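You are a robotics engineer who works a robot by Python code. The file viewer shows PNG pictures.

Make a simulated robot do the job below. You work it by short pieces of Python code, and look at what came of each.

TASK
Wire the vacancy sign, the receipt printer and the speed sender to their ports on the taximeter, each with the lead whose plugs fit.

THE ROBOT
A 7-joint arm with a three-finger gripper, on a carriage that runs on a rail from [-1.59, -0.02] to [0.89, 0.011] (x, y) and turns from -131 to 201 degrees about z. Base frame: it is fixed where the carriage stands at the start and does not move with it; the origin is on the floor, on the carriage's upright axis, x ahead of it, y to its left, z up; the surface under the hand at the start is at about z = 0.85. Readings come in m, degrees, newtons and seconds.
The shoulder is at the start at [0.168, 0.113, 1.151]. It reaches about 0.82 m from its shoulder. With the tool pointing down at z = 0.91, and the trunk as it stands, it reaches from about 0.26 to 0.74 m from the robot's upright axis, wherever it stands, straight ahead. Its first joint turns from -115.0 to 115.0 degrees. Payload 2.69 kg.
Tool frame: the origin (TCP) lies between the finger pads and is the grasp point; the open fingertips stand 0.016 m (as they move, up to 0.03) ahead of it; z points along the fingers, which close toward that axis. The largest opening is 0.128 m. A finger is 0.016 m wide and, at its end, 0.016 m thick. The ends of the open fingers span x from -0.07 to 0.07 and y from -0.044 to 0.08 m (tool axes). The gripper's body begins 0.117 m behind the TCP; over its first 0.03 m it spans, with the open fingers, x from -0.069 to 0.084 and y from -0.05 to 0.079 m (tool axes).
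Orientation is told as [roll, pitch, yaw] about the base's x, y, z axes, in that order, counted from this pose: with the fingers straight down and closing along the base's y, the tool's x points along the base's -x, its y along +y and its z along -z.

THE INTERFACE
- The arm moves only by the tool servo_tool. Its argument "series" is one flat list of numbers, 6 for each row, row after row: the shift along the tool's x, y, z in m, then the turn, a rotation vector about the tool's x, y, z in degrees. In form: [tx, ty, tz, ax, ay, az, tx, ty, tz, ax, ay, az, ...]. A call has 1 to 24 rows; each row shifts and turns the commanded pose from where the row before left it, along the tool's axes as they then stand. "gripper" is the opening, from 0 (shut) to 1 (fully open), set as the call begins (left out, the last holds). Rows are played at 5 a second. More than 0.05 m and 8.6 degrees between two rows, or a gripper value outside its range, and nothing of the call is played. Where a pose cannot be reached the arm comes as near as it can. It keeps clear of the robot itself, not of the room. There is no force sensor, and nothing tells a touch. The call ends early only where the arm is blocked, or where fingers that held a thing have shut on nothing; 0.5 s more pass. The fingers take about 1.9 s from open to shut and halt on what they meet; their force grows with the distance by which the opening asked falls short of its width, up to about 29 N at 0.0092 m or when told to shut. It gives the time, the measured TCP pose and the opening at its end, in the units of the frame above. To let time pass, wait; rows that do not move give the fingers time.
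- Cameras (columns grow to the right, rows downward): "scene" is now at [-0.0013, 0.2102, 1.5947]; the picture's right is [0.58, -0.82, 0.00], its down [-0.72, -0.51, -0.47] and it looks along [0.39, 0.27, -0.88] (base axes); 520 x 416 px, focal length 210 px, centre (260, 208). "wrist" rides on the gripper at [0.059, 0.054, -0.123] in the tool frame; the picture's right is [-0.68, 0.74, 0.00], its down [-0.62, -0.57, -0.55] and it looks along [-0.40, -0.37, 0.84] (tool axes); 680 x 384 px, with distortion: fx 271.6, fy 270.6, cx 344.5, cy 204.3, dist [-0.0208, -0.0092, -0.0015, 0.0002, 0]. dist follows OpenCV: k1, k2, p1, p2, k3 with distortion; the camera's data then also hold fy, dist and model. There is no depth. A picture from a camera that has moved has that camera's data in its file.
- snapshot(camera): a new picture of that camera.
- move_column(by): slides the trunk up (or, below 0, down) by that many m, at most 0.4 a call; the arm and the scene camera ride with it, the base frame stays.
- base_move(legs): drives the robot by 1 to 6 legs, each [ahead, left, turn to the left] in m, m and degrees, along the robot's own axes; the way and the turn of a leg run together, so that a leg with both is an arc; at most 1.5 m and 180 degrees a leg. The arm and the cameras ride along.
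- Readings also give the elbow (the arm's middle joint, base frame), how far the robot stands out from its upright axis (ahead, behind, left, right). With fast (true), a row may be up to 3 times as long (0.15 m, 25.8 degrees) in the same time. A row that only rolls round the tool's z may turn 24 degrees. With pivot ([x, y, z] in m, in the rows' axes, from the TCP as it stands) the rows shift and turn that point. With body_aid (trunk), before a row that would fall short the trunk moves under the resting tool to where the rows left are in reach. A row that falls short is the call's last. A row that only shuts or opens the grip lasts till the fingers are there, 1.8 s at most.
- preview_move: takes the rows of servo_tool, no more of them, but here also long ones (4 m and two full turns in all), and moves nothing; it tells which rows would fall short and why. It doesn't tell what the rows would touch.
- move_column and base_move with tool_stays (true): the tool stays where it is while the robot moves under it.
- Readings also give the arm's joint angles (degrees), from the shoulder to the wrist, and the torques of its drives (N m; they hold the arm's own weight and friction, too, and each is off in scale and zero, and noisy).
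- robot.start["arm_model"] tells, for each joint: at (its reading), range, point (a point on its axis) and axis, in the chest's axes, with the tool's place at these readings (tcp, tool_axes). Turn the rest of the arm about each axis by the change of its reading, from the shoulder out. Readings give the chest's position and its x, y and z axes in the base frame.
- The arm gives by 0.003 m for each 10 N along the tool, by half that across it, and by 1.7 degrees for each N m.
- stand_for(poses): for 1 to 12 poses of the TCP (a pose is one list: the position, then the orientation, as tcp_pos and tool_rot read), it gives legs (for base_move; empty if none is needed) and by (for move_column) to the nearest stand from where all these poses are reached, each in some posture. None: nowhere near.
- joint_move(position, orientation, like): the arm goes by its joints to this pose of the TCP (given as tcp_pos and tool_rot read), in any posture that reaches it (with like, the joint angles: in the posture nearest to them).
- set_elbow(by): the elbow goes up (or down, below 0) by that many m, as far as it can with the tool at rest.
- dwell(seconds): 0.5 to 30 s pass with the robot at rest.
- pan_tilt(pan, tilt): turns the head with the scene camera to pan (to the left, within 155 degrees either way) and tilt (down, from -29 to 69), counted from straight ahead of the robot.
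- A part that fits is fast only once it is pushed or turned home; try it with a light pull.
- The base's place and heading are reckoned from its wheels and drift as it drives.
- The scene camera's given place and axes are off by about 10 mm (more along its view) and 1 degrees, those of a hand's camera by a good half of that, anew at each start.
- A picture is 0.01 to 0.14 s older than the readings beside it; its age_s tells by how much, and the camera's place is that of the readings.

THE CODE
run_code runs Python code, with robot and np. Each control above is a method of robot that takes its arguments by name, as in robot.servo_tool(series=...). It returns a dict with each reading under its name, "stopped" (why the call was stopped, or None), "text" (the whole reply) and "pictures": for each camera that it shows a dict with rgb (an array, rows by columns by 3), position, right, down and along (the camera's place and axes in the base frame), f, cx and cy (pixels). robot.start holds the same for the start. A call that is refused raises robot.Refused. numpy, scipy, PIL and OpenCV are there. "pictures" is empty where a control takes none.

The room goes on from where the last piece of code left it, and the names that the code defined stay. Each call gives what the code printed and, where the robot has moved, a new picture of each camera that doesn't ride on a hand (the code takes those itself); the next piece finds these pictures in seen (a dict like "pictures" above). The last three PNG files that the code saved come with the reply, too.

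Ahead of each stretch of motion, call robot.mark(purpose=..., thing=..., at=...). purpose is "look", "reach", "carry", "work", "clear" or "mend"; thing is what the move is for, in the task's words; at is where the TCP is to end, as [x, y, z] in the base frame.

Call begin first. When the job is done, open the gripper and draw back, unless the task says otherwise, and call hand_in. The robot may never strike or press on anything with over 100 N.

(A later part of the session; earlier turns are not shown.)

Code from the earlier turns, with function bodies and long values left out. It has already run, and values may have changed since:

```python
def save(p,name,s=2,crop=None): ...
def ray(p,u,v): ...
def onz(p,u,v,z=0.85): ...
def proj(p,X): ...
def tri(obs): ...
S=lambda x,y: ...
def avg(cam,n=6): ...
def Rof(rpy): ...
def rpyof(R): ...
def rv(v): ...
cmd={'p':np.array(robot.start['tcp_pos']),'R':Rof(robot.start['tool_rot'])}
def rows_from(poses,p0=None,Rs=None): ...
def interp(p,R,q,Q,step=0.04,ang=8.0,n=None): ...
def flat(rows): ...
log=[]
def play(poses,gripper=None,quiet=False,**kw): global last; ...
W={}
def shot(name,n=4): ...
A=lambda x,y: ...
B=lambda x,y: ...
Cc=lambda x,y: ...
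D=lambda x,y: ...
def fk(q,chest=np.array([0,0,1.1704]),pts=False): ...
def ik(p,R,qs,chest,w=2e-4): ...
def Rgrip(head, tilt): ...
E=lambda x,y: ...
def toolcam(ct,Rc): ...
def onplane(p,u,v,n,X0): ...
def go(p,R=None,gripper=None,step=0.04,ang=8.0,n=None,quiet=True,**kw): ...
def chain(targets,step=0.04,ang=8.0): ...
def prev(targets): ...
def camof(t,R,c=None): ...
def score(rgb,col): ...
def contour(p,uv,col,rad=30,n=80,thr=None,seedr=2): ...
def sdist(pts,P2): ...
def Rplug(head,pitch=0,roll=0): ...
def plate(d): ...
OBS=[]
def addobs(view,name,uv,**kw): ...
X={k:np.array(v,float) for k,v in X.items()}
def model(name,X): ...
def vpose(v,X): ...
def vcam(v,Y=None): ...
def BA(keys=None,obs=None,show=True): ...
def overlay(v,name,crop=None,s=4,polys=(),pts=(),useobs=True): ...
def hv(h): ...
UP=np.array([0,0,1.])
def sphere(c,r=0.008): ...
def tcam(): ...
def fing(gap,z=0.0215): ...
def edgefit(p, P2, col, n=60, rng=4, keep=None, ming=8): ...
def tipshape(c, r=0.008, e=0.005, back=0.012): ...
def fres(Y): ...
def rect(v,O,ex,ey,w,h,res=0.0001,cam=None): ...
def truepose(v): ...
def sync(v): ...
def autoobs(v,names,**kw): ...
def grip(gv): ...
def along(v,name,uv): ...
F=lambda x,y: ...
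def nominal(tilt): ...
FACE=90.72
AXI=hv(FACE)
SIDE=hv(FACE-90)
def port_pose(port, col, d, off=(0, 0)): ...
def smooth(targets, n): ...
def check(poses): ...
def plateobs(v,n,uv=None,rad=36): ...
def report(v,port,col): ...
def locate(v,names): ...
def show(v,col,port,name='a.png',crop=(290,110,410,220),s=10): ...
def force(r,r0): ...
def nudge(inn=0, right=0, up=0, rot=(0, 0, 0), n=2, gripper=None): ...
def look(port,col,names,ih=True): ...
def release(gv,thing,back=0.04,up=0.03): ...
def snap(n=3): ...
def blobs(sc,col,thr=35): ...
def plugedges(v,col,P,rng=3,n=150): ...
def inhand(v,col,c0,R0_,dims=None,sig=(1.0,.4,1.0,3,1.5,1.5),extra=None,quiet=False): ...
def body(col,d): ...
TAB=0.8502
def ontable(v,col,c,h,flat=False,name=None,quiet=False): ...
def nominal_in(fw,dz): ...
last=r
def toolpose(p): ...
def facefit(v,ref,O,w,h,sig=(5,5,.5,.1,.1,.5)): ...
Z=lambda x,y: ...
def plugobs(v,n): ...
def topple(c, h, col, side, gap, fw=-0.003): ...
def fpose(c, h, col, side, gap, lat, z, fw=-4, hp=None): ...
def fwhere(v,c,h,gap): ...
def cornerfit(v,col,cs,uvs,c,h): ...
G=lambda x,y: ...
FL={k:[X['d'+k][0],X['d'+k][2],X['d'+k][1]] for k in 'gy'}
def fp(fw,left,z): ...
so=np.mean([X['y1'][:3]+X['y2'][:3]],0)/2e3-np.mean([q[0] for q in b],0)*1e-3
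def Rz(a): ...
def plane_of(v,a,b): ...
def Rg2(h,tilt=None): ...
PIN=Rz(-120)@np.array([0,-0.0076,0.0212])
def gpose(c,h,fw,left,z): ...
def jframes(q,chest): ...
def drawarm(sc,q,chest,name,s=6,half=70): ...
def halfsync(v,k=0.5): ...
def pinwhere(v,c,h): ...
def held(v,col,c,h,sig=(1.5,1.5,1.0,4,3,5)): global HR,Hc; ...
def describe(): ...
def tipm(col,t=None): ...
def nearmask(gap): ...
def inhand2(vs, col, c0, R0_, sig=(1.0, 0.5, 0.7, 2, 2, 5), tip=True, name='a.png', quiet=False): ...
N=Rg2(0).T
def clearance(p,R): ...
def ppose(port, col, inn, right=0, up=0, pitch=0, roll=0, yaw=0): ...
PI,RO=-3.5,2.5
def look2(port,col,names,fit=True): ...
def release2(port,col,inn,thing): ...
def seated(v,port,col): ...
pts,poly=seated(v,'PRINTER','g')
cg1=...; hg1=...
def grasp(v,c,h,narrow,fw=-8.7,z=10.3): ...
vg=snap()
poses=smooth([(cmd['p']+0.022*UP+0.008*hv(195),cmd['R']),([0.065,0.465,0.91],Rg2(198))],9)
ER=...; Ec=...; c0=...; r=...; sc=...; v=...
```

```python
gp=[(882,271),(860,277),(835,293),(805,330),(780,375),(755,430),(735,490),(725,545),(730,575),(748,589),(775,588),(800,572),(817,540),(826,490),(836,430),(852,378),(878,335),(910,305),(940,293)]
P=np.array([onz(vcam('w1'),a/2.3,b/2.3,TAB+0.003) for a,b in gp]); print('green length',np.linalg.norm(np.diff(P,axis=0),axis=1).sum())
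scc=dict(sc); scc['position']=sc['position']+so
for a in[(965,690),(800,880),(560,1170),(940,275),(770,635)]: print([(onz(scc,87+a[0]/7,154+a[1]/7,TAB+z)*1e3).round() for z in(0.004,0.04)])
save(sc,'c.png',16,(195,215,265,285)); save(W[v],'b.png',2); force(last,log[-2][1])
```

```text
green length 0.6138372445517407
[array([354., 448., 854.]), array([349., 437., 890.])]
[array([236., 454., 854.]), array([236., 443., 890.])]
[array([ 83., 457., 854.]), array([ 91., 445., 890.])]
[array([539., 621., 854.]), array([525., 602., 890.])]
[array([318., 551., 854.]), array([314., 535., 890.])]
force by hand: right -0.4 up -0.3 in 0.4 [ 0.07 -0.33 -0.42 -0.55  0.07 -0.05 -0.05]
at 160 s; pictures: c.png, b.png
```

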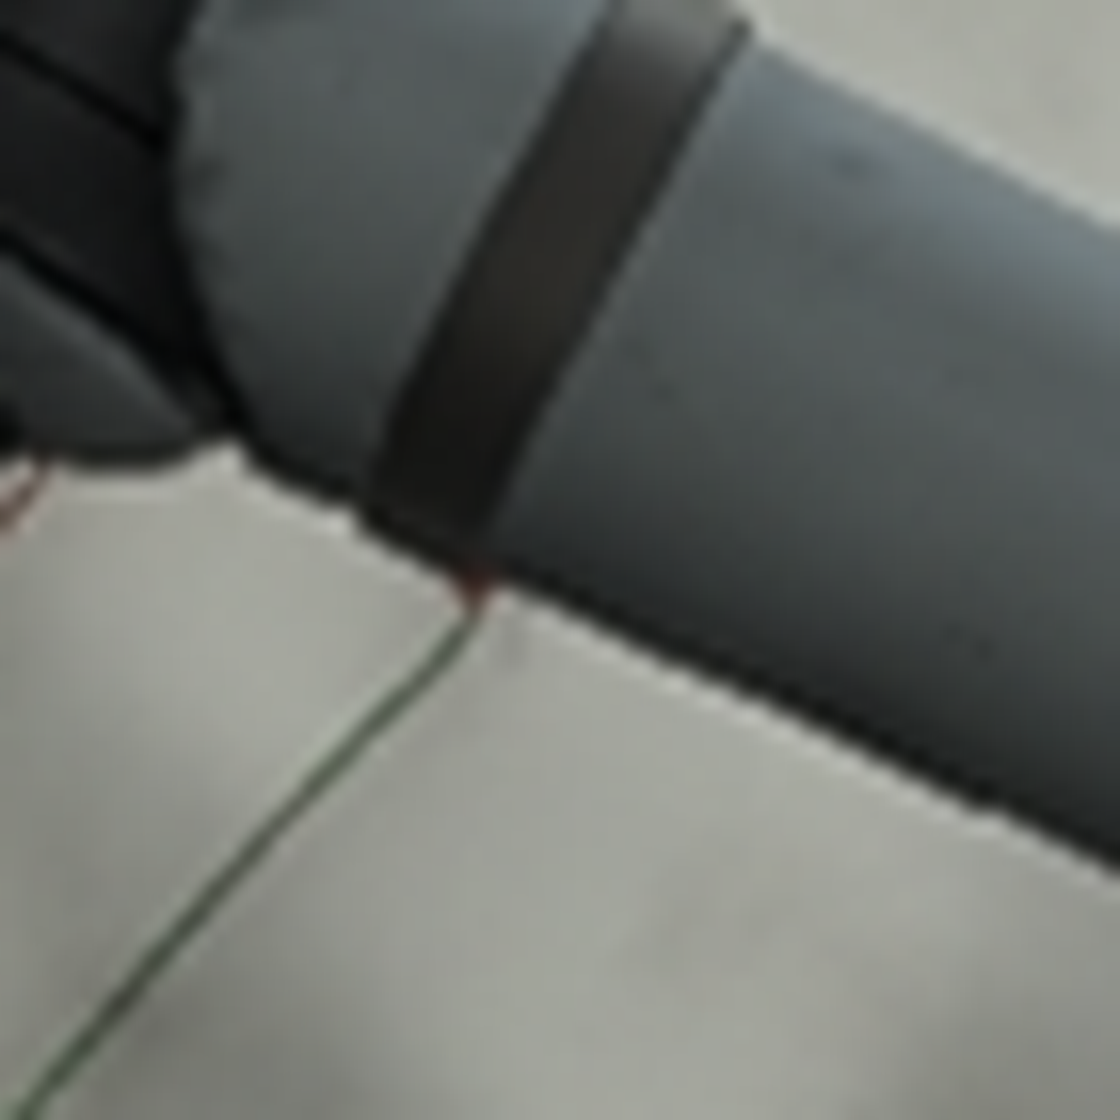

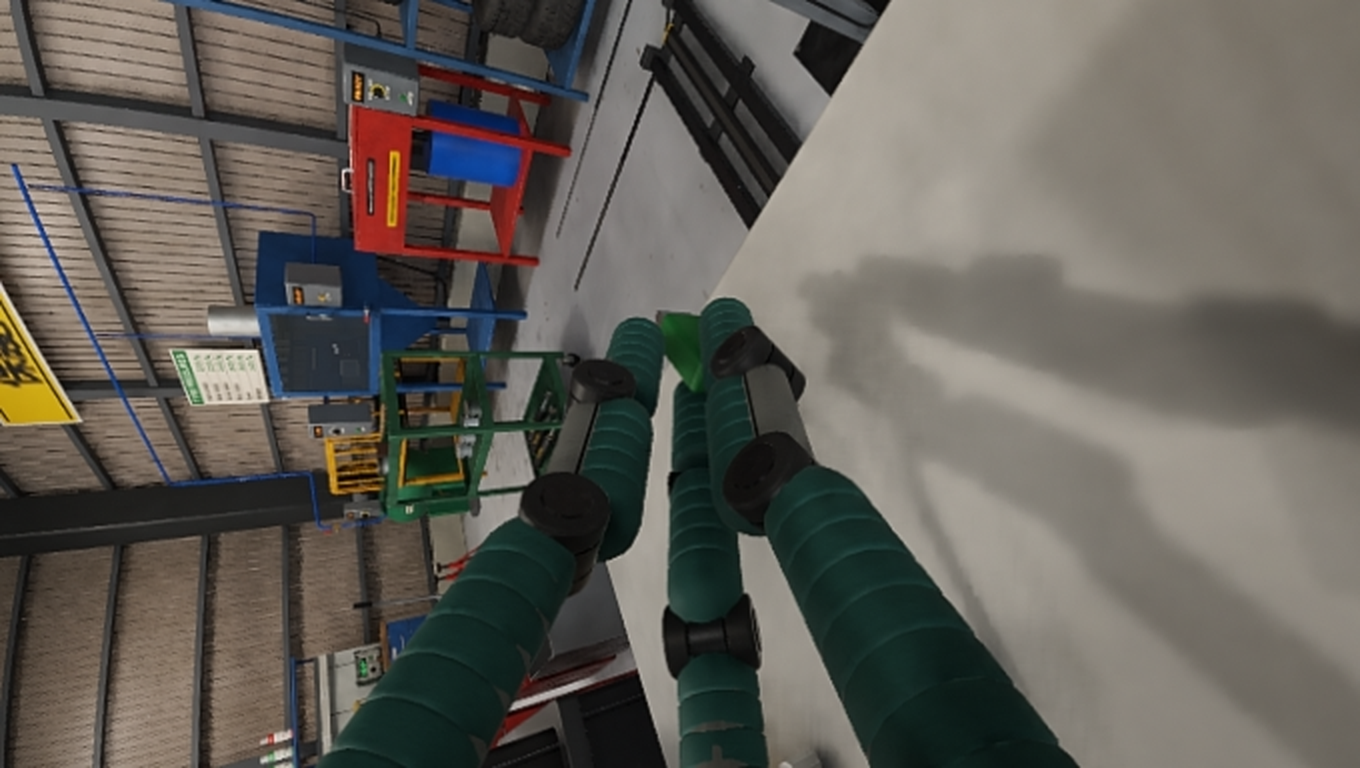

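```python
Hc,HR=Ec,ER@rv([90,0,0])
poses=smooth([([0.022,0.485,0.915],Rg2(196)),([0.05,0.49,0.99],Rg2(192)),([0.25,0.50,1.03],Rg2(165,66)@Rz(-20)),([0.45,0.52,1.01],Rg2(122,72)@Rz(-52))],20); print(len(poses))
robot.mark(purpose='carry',thing='green lead, second plug, to the receipt printer',at=list(ppose('Prn','g',-14,0,0,PI,RO)[0]))
if check(poses):
    r=play(poses); v=snap(); save(W[v],'b.png',2)
    sc=avg('scene',3); save(sc,'c.png',7,(97,144,307,324))
```

```text
20
every row is in reach
time_s: 164.4
tcp_pos: [0.4476, 0.5196, 1.0092]
tool_rot: [48.9, 61.7, -5.3]
finger_gap: 0.016
joint angles: [-15.0, -47.5, 49.9, 129.0, 95.3, 84.8, -45.5]
joint torques: [-0.43, -0.05, -13.85, -2.08, 0.09, 1.45, -0.1]
elbow: [0.5704, 0.2593, 1.3286]
joints allow a turn about the tool's z of: [220.0, -190.0]
trunk travel left (down, up): [-0.788, 0.202]
robot x, y, heading: [0.2449, 0.0033, -0.3]
stands out: [0.855, 2.048, 0.552, 0.219]
chest position: [0.2464, 0.0036, 1.17]
chest axes: [[1.0, -0.0032, 0.0], [0.0032, 1.0, 0.0], [0.0, 0.0, 1.0]]
head pan, tilt: [35.2, 61.7]
cmd [0.45 0.52 1.01] [49.0629 61.8608 -5.4103] meas-cmd mm [-2.4 -0.4 -0.8] deg [-0.09 -0.15  0.25] gap 0.016
w43
at 164 s; pictures: scene, b.png, c.png
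```

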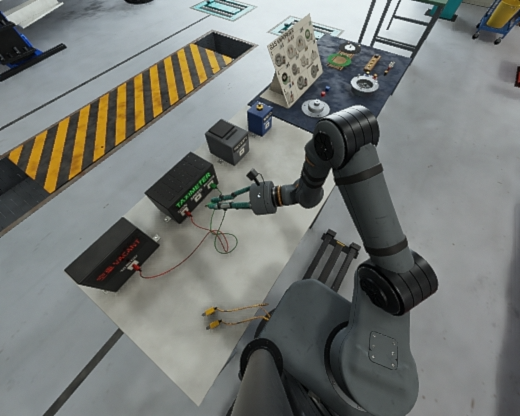

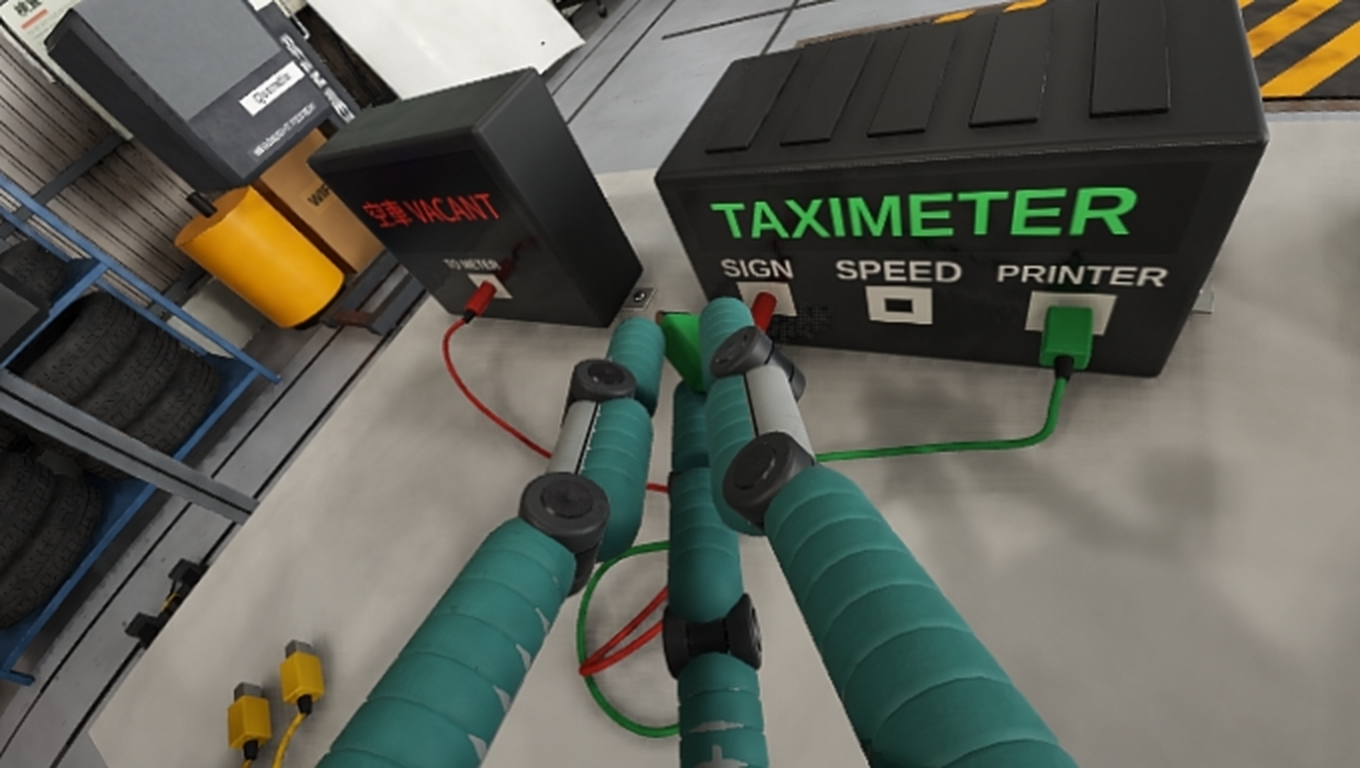

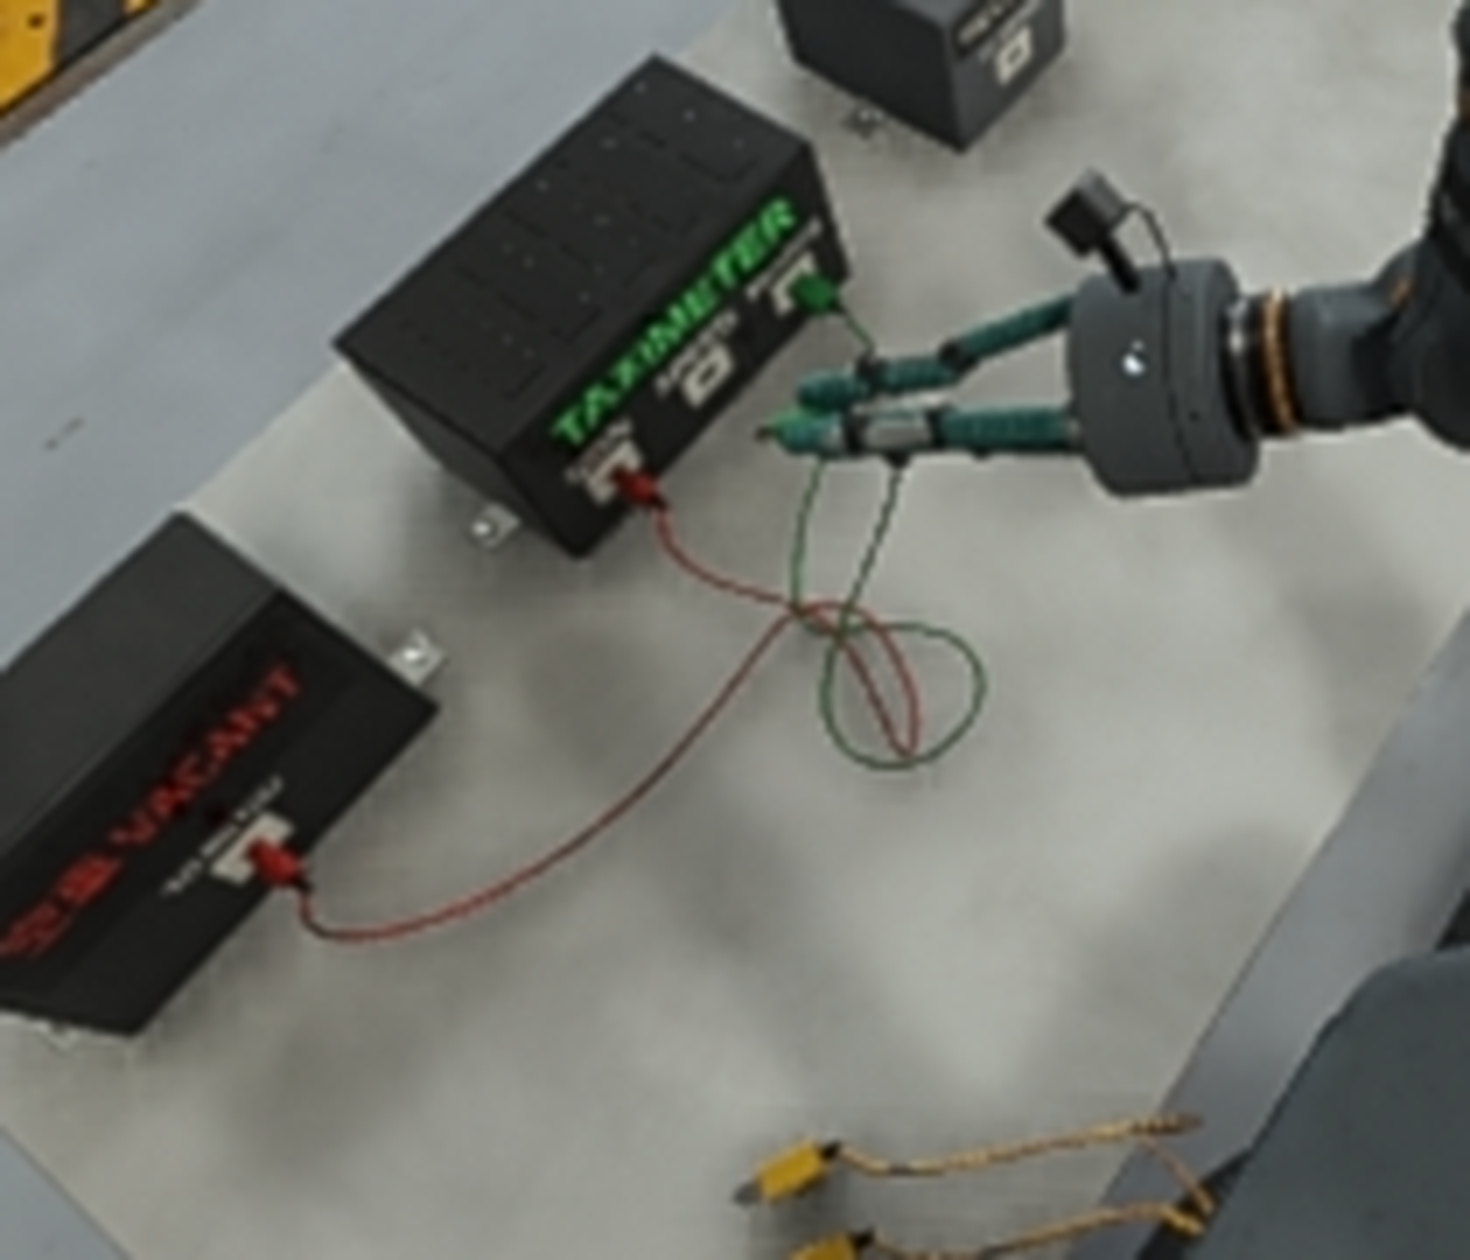

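```python
Ec,ER=inhand2(['w42','w43'],'g',PIN+N@c0,N@Rplug(-2)); Hc,HR=Ec,ER@rv([90,0,0])
halfsync(v)
poses=smooth([ppose('Prn','g',-55,-50,60,-10,12,14),ppose('Prn','g',-26,0,8,-7,RO),ppose('Prn','g',-17,0,1,-4.5,RO)],12)+[ppose('Prn','g',-14,0,0,-4,RO)]; print(len(poses))
if check(poses+[ppose('Prn','g',22,0,0,PI,RO)]):
    r=play(poses); rfree=r; v=snap(); save(W[v],'b.png',2)
    sc=avg('scene',3); save(sc,'c.png',7,(107,114,317,294))
    locate(v,['Prn','Snd']); report(v,'Prn','g')
    _=inhand2([v],'g',PIN+N@c0,N@Rplug(-2))
```

```text
fit d [ 1.13 -0.21  0.38  0.49 -0.86  0.46] +- [0.56 0.34 0.36 1.46 0.87 0.82] 96 32 | from pinch [ 9.4 -0.5 -1.4] skew,nose-down,roll [-1.5 -0.9  0.5]
13
every row is in reach
time_s: 167.5
tcp_pos: [0.7313, 0.6099, 0.899]
tool_rot: [83.0, 28.8, -31.4]
finger_gap: 0.016
joint angles: [-24.9, -38.0, 85.1, 93.2, 150.6, 98.9, -91.3]
joint torques: [-0.7, -0.04, -16.94, -3.62, -0.02, 1.56, -0.02]
elbow: [0.5826, 0.325, 1.1609]
joints allow a turn about the tool's z of: [260.0, -80.0]
trunk travel left (down, up): [-0.788, 0.202]
robot x, y, heading: [0.2449, 0.0033, -0.3]
stands out: [0.855, 2.048, 0.644, 0.219]
chest position: [0.2463, 0.0035, 1.17]
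chest axes: [[1.0, -0.0033, 0.0001], [0.0033, 1.0, 0.0001], [-0.0001, -0.0001, 1.0]]
head pan, tilt: [35.2, 61.7]
cmd [0.7337 0.6092 0.8983] [ 83.3292  28.9336 -31.4723] meas-cmd mm [-2.3505  0.6898  0.7102] deg [-0.32  0.04  0.23] gap 0.016
w44
v [-0.33 -0.23 -0.32 -0.01  0.01 -0.01] [('Prn', 52, 0.09), ('Snd', 0, nan)]
tip rel port: right -2.56 up -0.70 in -13.97 ang [ 2.56  4.28 -0.  ]
fit d [ 1.05 -0.17  0.39  0.91 -0.85  0.73] +- [0.56 0.34 0.37 1.43 0.87 0.8 ] 48 16 | from pinch [ 9.3 -0.5 -1.4] skew,nose-down,roll [-1.3 -0.9  0.9]
at 167 s; pictures: scene, b.png, c.png, a.png
```

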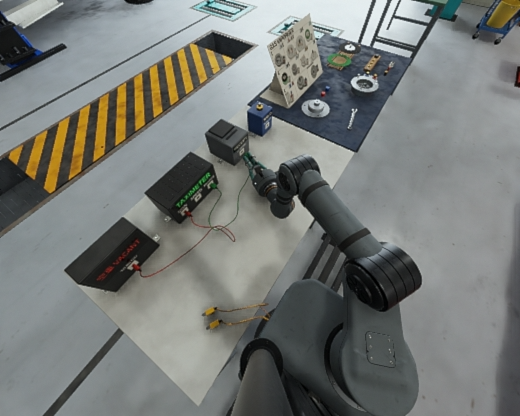

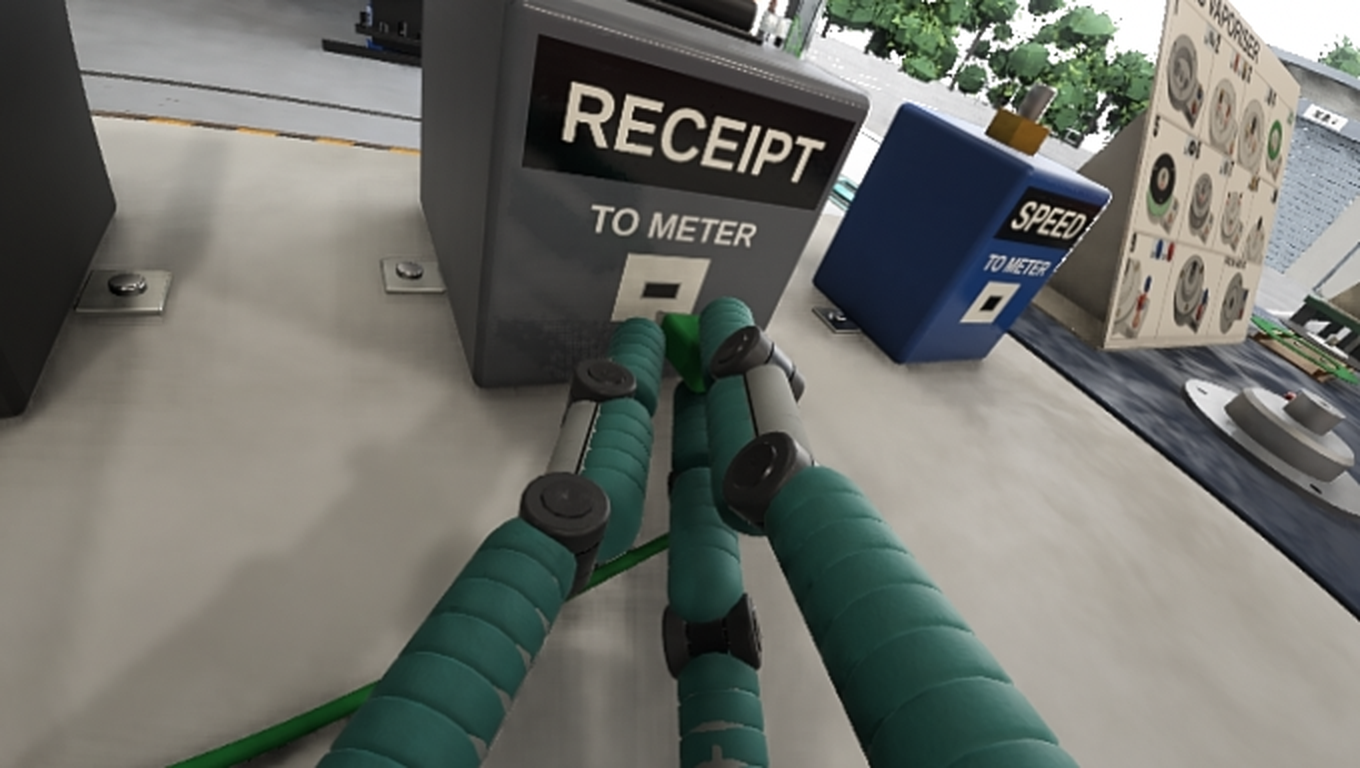

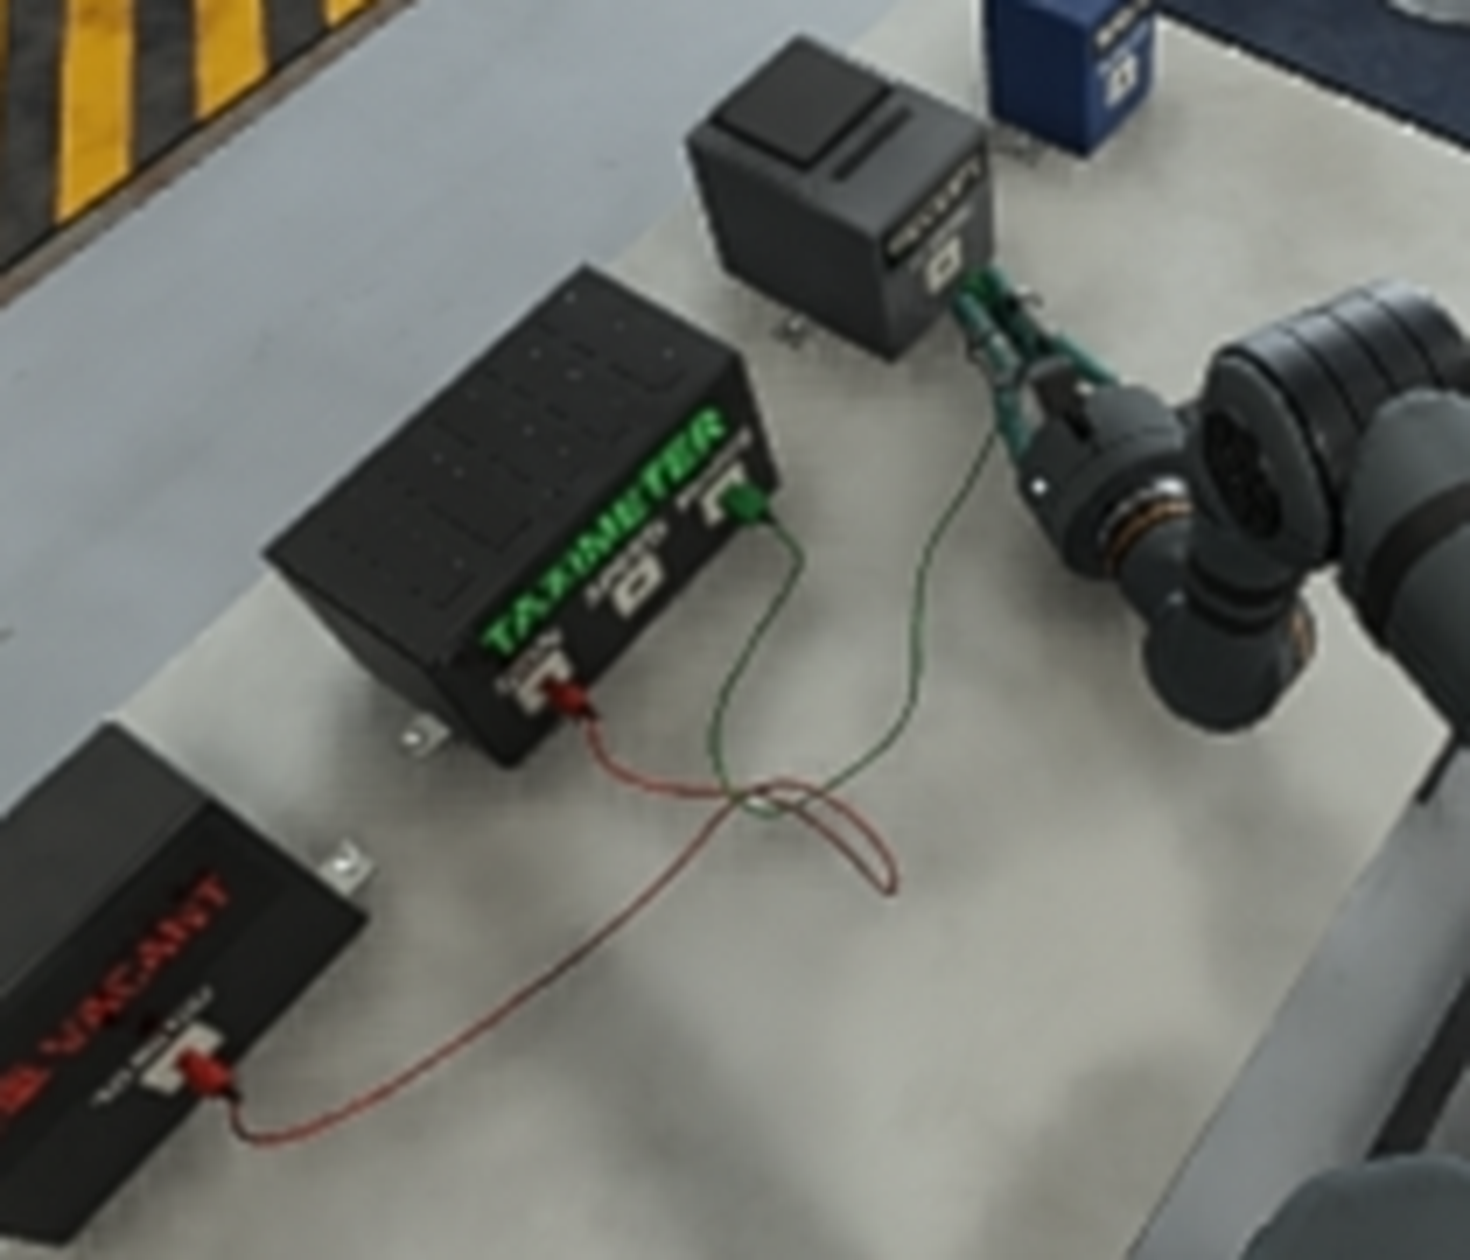

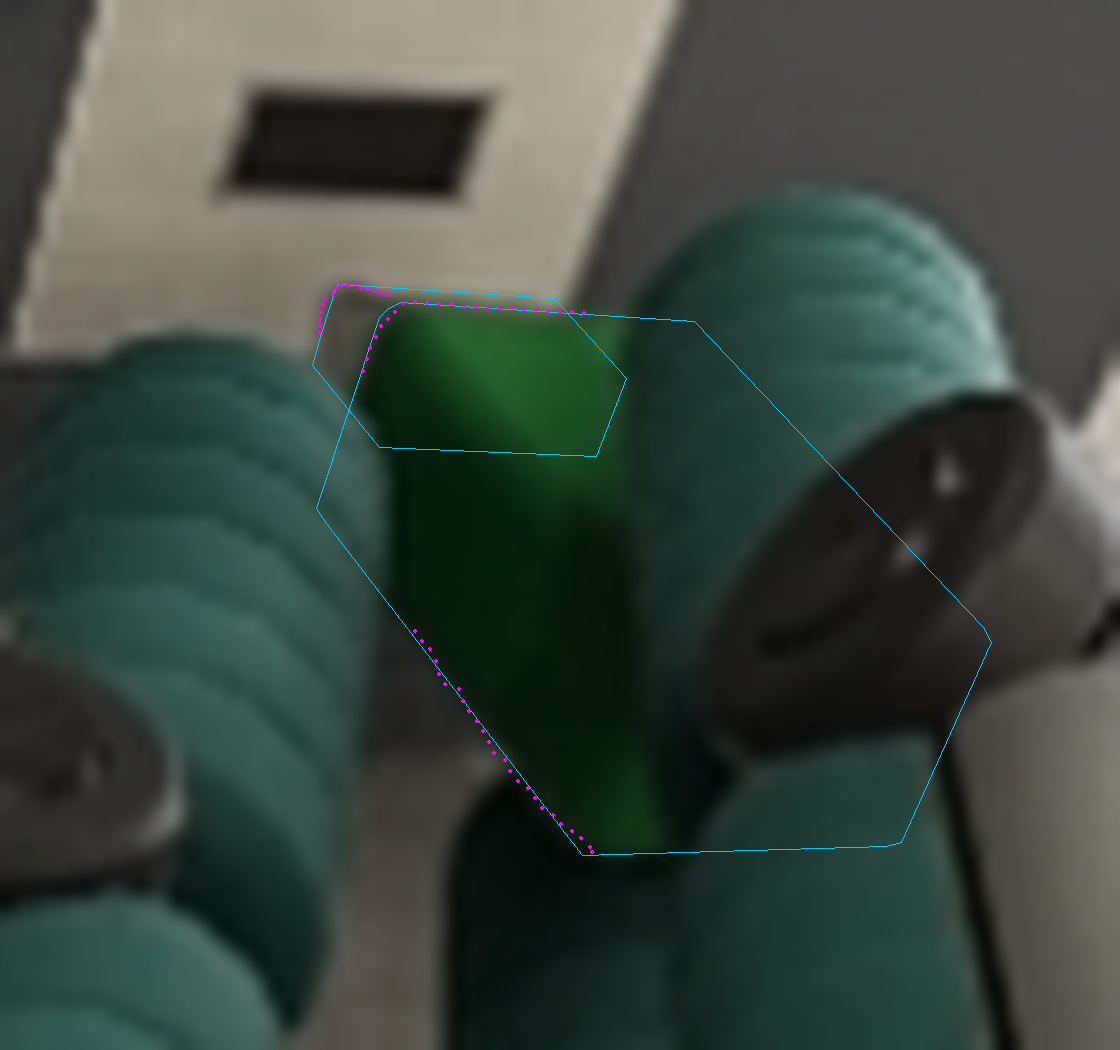

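```python
import inspect
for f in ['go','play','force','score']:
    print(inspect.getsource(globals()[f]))
sync(v); r=go(*ppose('Prn','g',-2.5,0,0,PI,RO),n=4); rfree=r; v=look2('Prn','g',['Prn'])
```

```text
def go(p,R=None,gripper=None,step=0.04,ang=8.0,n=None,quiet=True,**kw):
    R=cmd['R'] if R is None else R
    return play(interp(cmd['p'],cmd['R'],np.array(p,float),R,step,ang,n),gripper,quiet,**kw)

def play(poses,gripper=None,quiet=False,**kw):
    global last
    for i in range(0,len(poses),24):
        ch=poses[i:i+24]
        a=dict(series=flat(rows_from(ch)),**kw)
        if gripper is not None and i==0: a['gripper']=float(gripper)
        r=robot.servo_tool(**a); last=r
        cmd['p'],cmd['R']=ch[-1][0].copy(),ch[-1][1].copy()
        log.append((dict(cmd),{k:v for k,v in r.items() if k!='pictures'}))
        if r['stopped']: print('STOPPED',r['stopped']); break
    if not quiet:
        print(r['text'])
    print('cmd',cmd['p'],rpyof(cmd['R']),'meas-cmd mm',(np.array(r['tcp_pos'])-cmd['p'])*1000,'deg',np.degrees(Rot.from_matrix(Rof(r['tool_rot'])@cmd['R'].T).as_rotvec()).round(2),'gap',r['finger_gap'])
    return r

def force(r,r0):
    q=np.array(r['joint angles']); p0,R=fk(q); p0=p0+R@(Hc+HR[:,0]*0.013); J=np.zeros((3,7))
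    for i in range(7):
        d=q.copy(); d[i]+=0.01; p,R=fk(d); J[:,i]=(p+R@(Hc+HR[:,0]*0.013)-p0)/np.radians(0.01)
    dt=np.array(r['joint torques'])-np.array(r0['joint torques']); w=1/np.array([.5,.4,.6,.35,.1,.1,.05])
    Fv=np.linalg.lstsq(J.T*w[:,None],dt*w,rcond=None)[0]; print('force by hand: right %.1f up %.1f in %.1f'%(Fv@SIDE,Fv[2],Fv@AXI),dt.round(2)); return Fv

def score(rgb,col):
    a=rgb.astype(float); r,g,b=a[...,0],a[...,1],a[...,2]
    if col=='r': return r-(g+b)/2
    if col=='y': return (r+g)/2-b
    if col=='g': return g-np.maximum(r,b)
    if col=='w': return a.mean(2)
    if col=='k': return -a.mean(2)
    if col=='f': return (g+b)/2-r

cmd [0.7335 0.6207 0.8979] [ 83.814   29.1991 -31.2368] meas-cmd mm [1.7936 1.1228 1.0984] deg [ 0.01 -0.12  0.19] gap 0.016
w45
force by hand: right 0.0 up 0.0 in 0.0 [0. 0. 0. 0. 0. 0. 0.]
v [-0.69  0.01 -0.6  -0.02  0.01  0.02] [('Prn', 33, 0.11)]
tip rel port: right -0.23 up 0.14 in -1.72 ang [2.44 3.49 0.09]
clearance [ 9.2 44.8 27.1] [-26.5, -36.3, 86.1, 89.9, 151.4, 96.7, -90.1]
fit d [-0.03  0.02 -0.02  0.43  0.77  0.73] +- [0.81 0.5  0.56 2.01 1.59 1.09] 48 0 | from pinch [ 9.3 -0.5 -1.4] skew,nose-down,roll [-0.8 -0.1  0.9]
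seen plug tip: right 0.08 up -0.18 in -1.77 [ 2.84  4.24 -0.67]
at 169 s; pictures: scene, a.png
```

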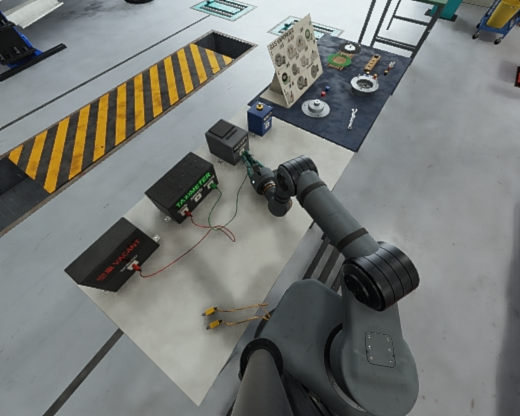

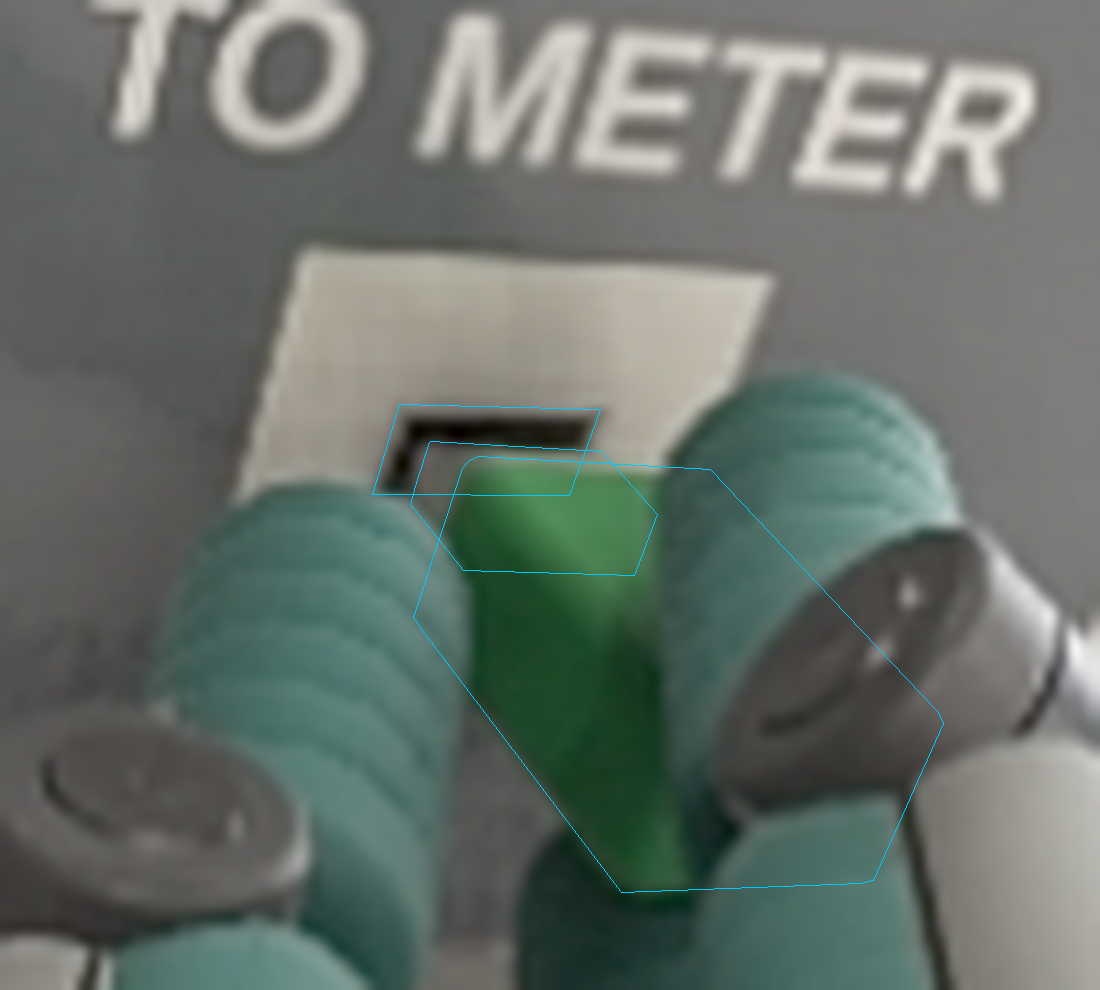

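```python
sync(v)
prof=[(-0.5,0,0,0),(1.5,0,0,0),(4,-.1,0,.1),(8,-1,0,.4),(12,-2,0,.7),(15,-3,0,.9),(18,-3.7,0,1.1)]
ps=[ppose('Prn','g',a,b,c_,PI,RO,y) for a,b,c_,y in prof]
if check(ps):
    robot.mark(purpose='work',thing='green lead, second plug into the receipt printer',at=list(ppose('Prn','g',7.9,0,0,PI,RO)[0]))
    r=play(ps); v=look2('Prn','g',['Prn'])
```

```text
every row is in reach
time_s: 170.3
tcp_pos: [0.7347, 0.6299, 0.8982]
tool_rot: [84.4, 29.4, -31.0]
finger_gap: 0.016
joint angles: [-28.5, -34.7, 87.2, 86.8, 152.9, 94.6, -89.1]
joint torques: [-6.46, -3.45, -21.16, -7.48, -1.8, 0.51, 0.0]
elbow: [0.5748, 0.3337, 1.1458]
joints allow a turn about the tool's z of: [260.0, -80.0]
trunk travel left (down, up): [-0.788, 0.202]
robot x, y, heading: [0.2449, 0.0033, -0.3]
stands out: [0.855, 2.048, 0.666, 0.218]
chest position: [0.2463, 0.0002, 1.1702]
chest axes: [[1.0, -0.0036, 0.0005], [0.0036, 1.0, 0.0028], [-0.0005, -0.0028, 1.0]]
head pan, tilt: [35.2, 61.7]
cmd [0.7304 0.6408 0.8979] [ 83.814   29.1991 -30.1368] meas-cmd mm [  4.2888 -10.8941   0.2984] deg [ 0.54 -0.09 -1.15] gap 0.016
w46
force by hand: right 4.0 up -2.3 in 19.1 [-6.02 -3.5  -3.43 -3.99 -1.81 -0.93  0.01]
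v [-0.91  0.34 -0.33 -0.01 -0.    0.02] [('Prn', 20, 0.15)]
tip rel port: right -0.11 up 0.41 in 7.71 ang [ 2.39  2.88 -0.14]
clearance [ 7.8 43.1 24.1] [-28.5, -34.7, 87.2, 86.8, 152.9, 94.6, -89.1]
fit d [-0.11  0.01  0.03  0.48  0.2   0.34] +- [0.81 0.5  0.56 1.98 1.63 1.1 ] 48 0 | from pinch [ 9.2 -0.5 -1.4] skew,nose-down,roll [-1.2 -0.7  1. ]
seen plug tip: right -0.06 up 0.27 in 7.59 [ 2.87  3.22 -0.34]
at 170 s; pictures: scene, a.png
```

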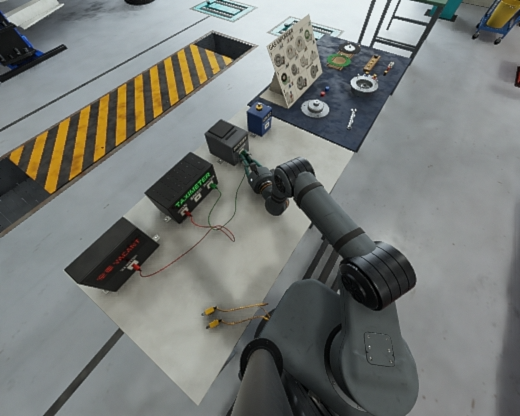

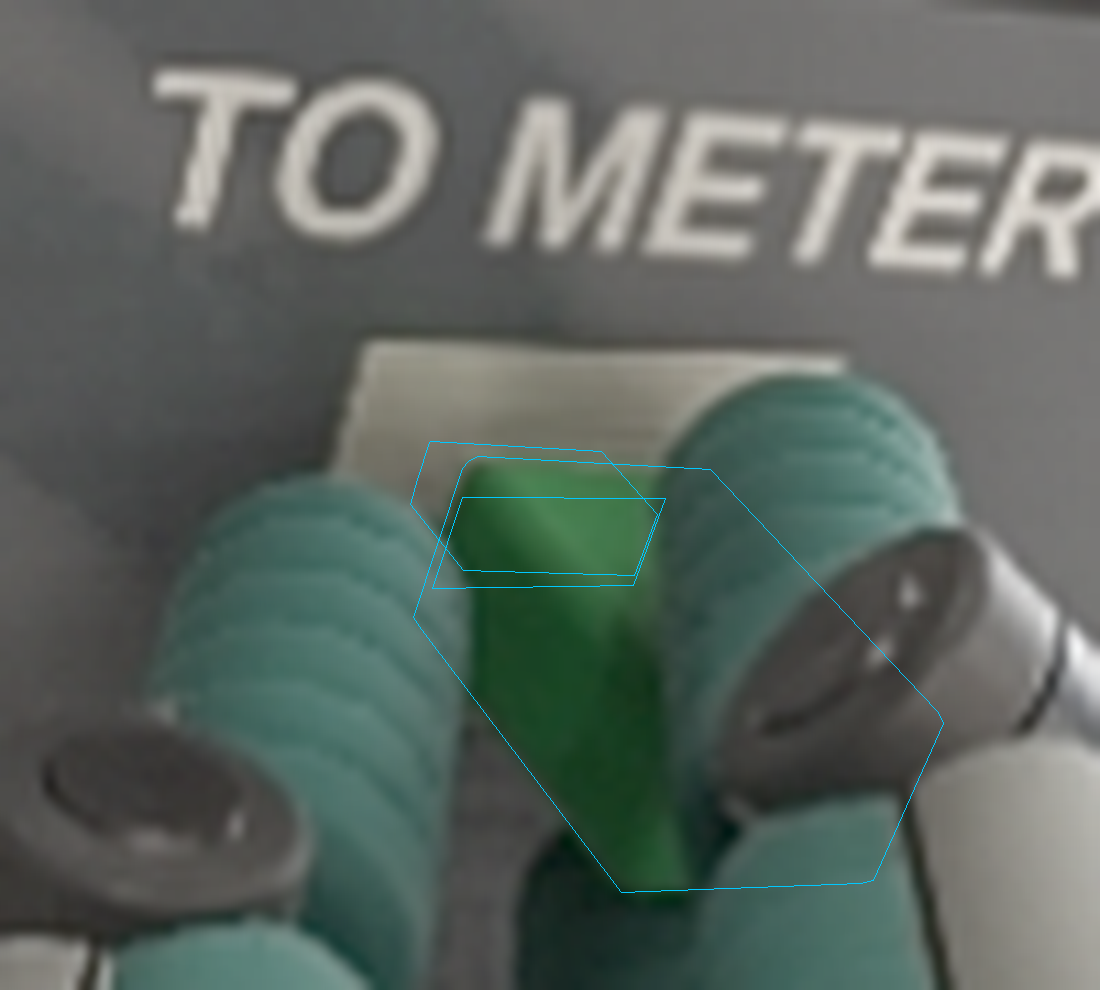

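```python
ps=[ppose('Prn','g',a,b,0,PI,RO,y) for a,b,y in [(20.5,-4.2,1.3),(20.5,-4.2,1.3),(16,-3,.9),(11,-1.5,.5),(7,-.2,.2),(4.3,0.6,0)]]
r=play(ps,quiet=True); v=look2('Prn','g',['Prn'])
```

```text
cmd [0.734  0.6275 0.8979] [ 83.814   29.1991 -31.2368] meas-cmd mm [0.8791 2.4158 0.2984] deg [ 0.42 -0.13 -0.  ] gap 0.016
w47
force by hand: right -1.6 up 0.1 in -3.7 [ 1.23 -0.16  1.53  0.69  0.07 -0.02 -0.01]
v [-0.94  0.34 -0.37 -0.01 -0.    0.03] [('Prn', 21, 0.17)]
tip rel port: right 0.02 up 0.21 in 7.73 ang [ 2.35  3.04 -0.09]
clearance [ 8.  43.4 24.6] [-25.9, -38.0, 88.4, 85.2, 153.8, 94.1, -89.0]
fit d [-0.24  0.02  0.03  0.03 -0.47 -0.69] +- [0.81 0.5  0.56 2.03 1.55 1.09] 48 0 | from pinch [ 9.1 -0.5 -1.4] skew,nose-down,roll [-2.2 -1.3  0.5]
seen plug tip: right -0.19 up 0.49 in 7.50 [2.4  2.33 0.37]
at 172 s; pictures: scene, a.png
```

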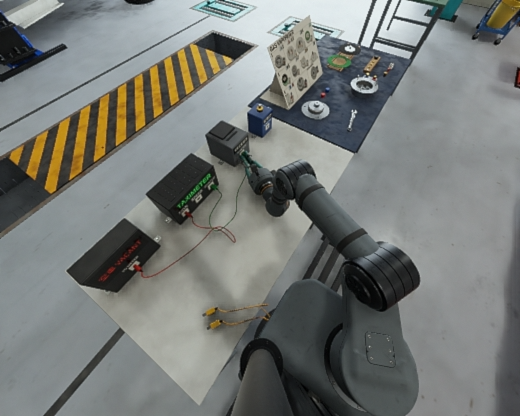

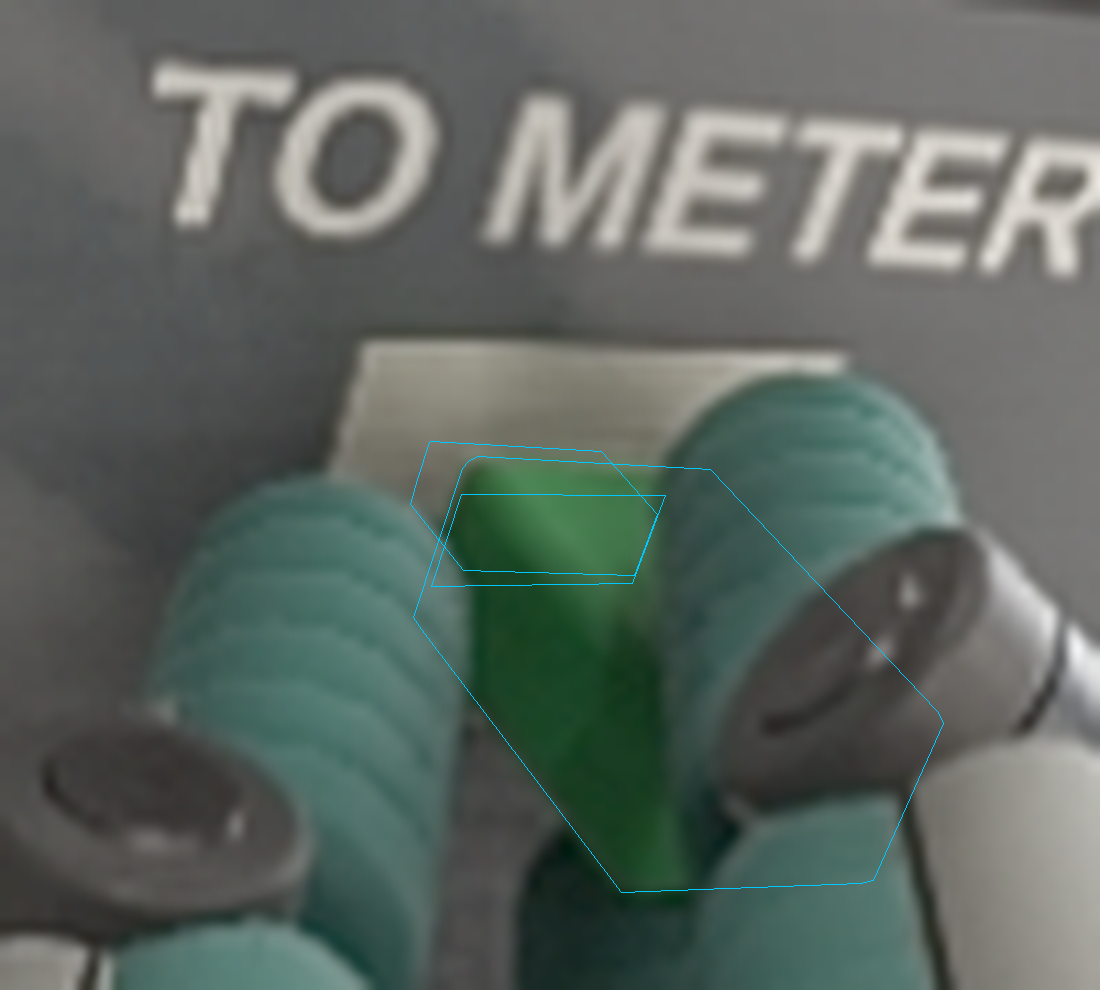

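```python
r=release2('Prn','g',4.3,'green lead, second plug')
v=snap(); locate(v,['Prn']); pts,poly=seated(v,'Prn','g')
u=proj(vcam(v),X['Prn'][:3]*1e-3)[0]; overlay(v,'a.png',(u[0]-60,u[1]-50,u[0]+70,u[1]+70),8,polys=[poly],pts=[pts],useobs=False)
save(W[v],'b.png',2)
```

```text
every row is in reach
time_s: 173.9
tcp_pos: [0.7176, 0.5921, 0.9437]
tool_rot: [74.9, 23.8, -26.4]
finger_gap: 0.0247
joint angles: [-18.0, -41.6, 70.2, 106.6, 144.1, 86.8, -90.1]
joint torques: [0.19, -0.21, -16.45, -3.32, 0.05, 1.61, -0.12]
elbow: [0.6, 0.2947, 1.242]
joints allow a turn about the tool's z of: [260.0, -80.0]
trunk travel left (down, up): [-0.795, 0.195]
robot x, y, heading: [0.2449, 0.0033, -0.3]
stands out: [0.855, 2.048, 0.627, 0.219]
chest position: [0.2462, 0.003, 1.178]
chest axes: [[1.0, -0.0032, 0.0001], [0.0032, 1.0, -0.0003], [-0.0001, 0.0003, 1.0]]
head pan, tilt: [35.2, 61.7]
cmd [0.7169 0.5922 0.9456] [ 74.5625  23.591  -26.3617] meas-cmd mm [ 0.748  -0.0951 -1.8772] deg [ 0.37  0.05 -0.17] gap 0.0247
w48
v [-0.09 -0.31 -0.41 -0.03  0.01 -0.  ] [('Prn', 23, 0.16)]
fit d [ 0.22 -0.47  0.31  0.84  0.33  0.76] +- [0.25 0.13 0.17 1.47 1.05 0.93] 117 res 0.2
Prn gap between body and plate 0.8 mm, right 0.5 up 0.3
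at 174 s; pictures: scene, a.png, b.png
```

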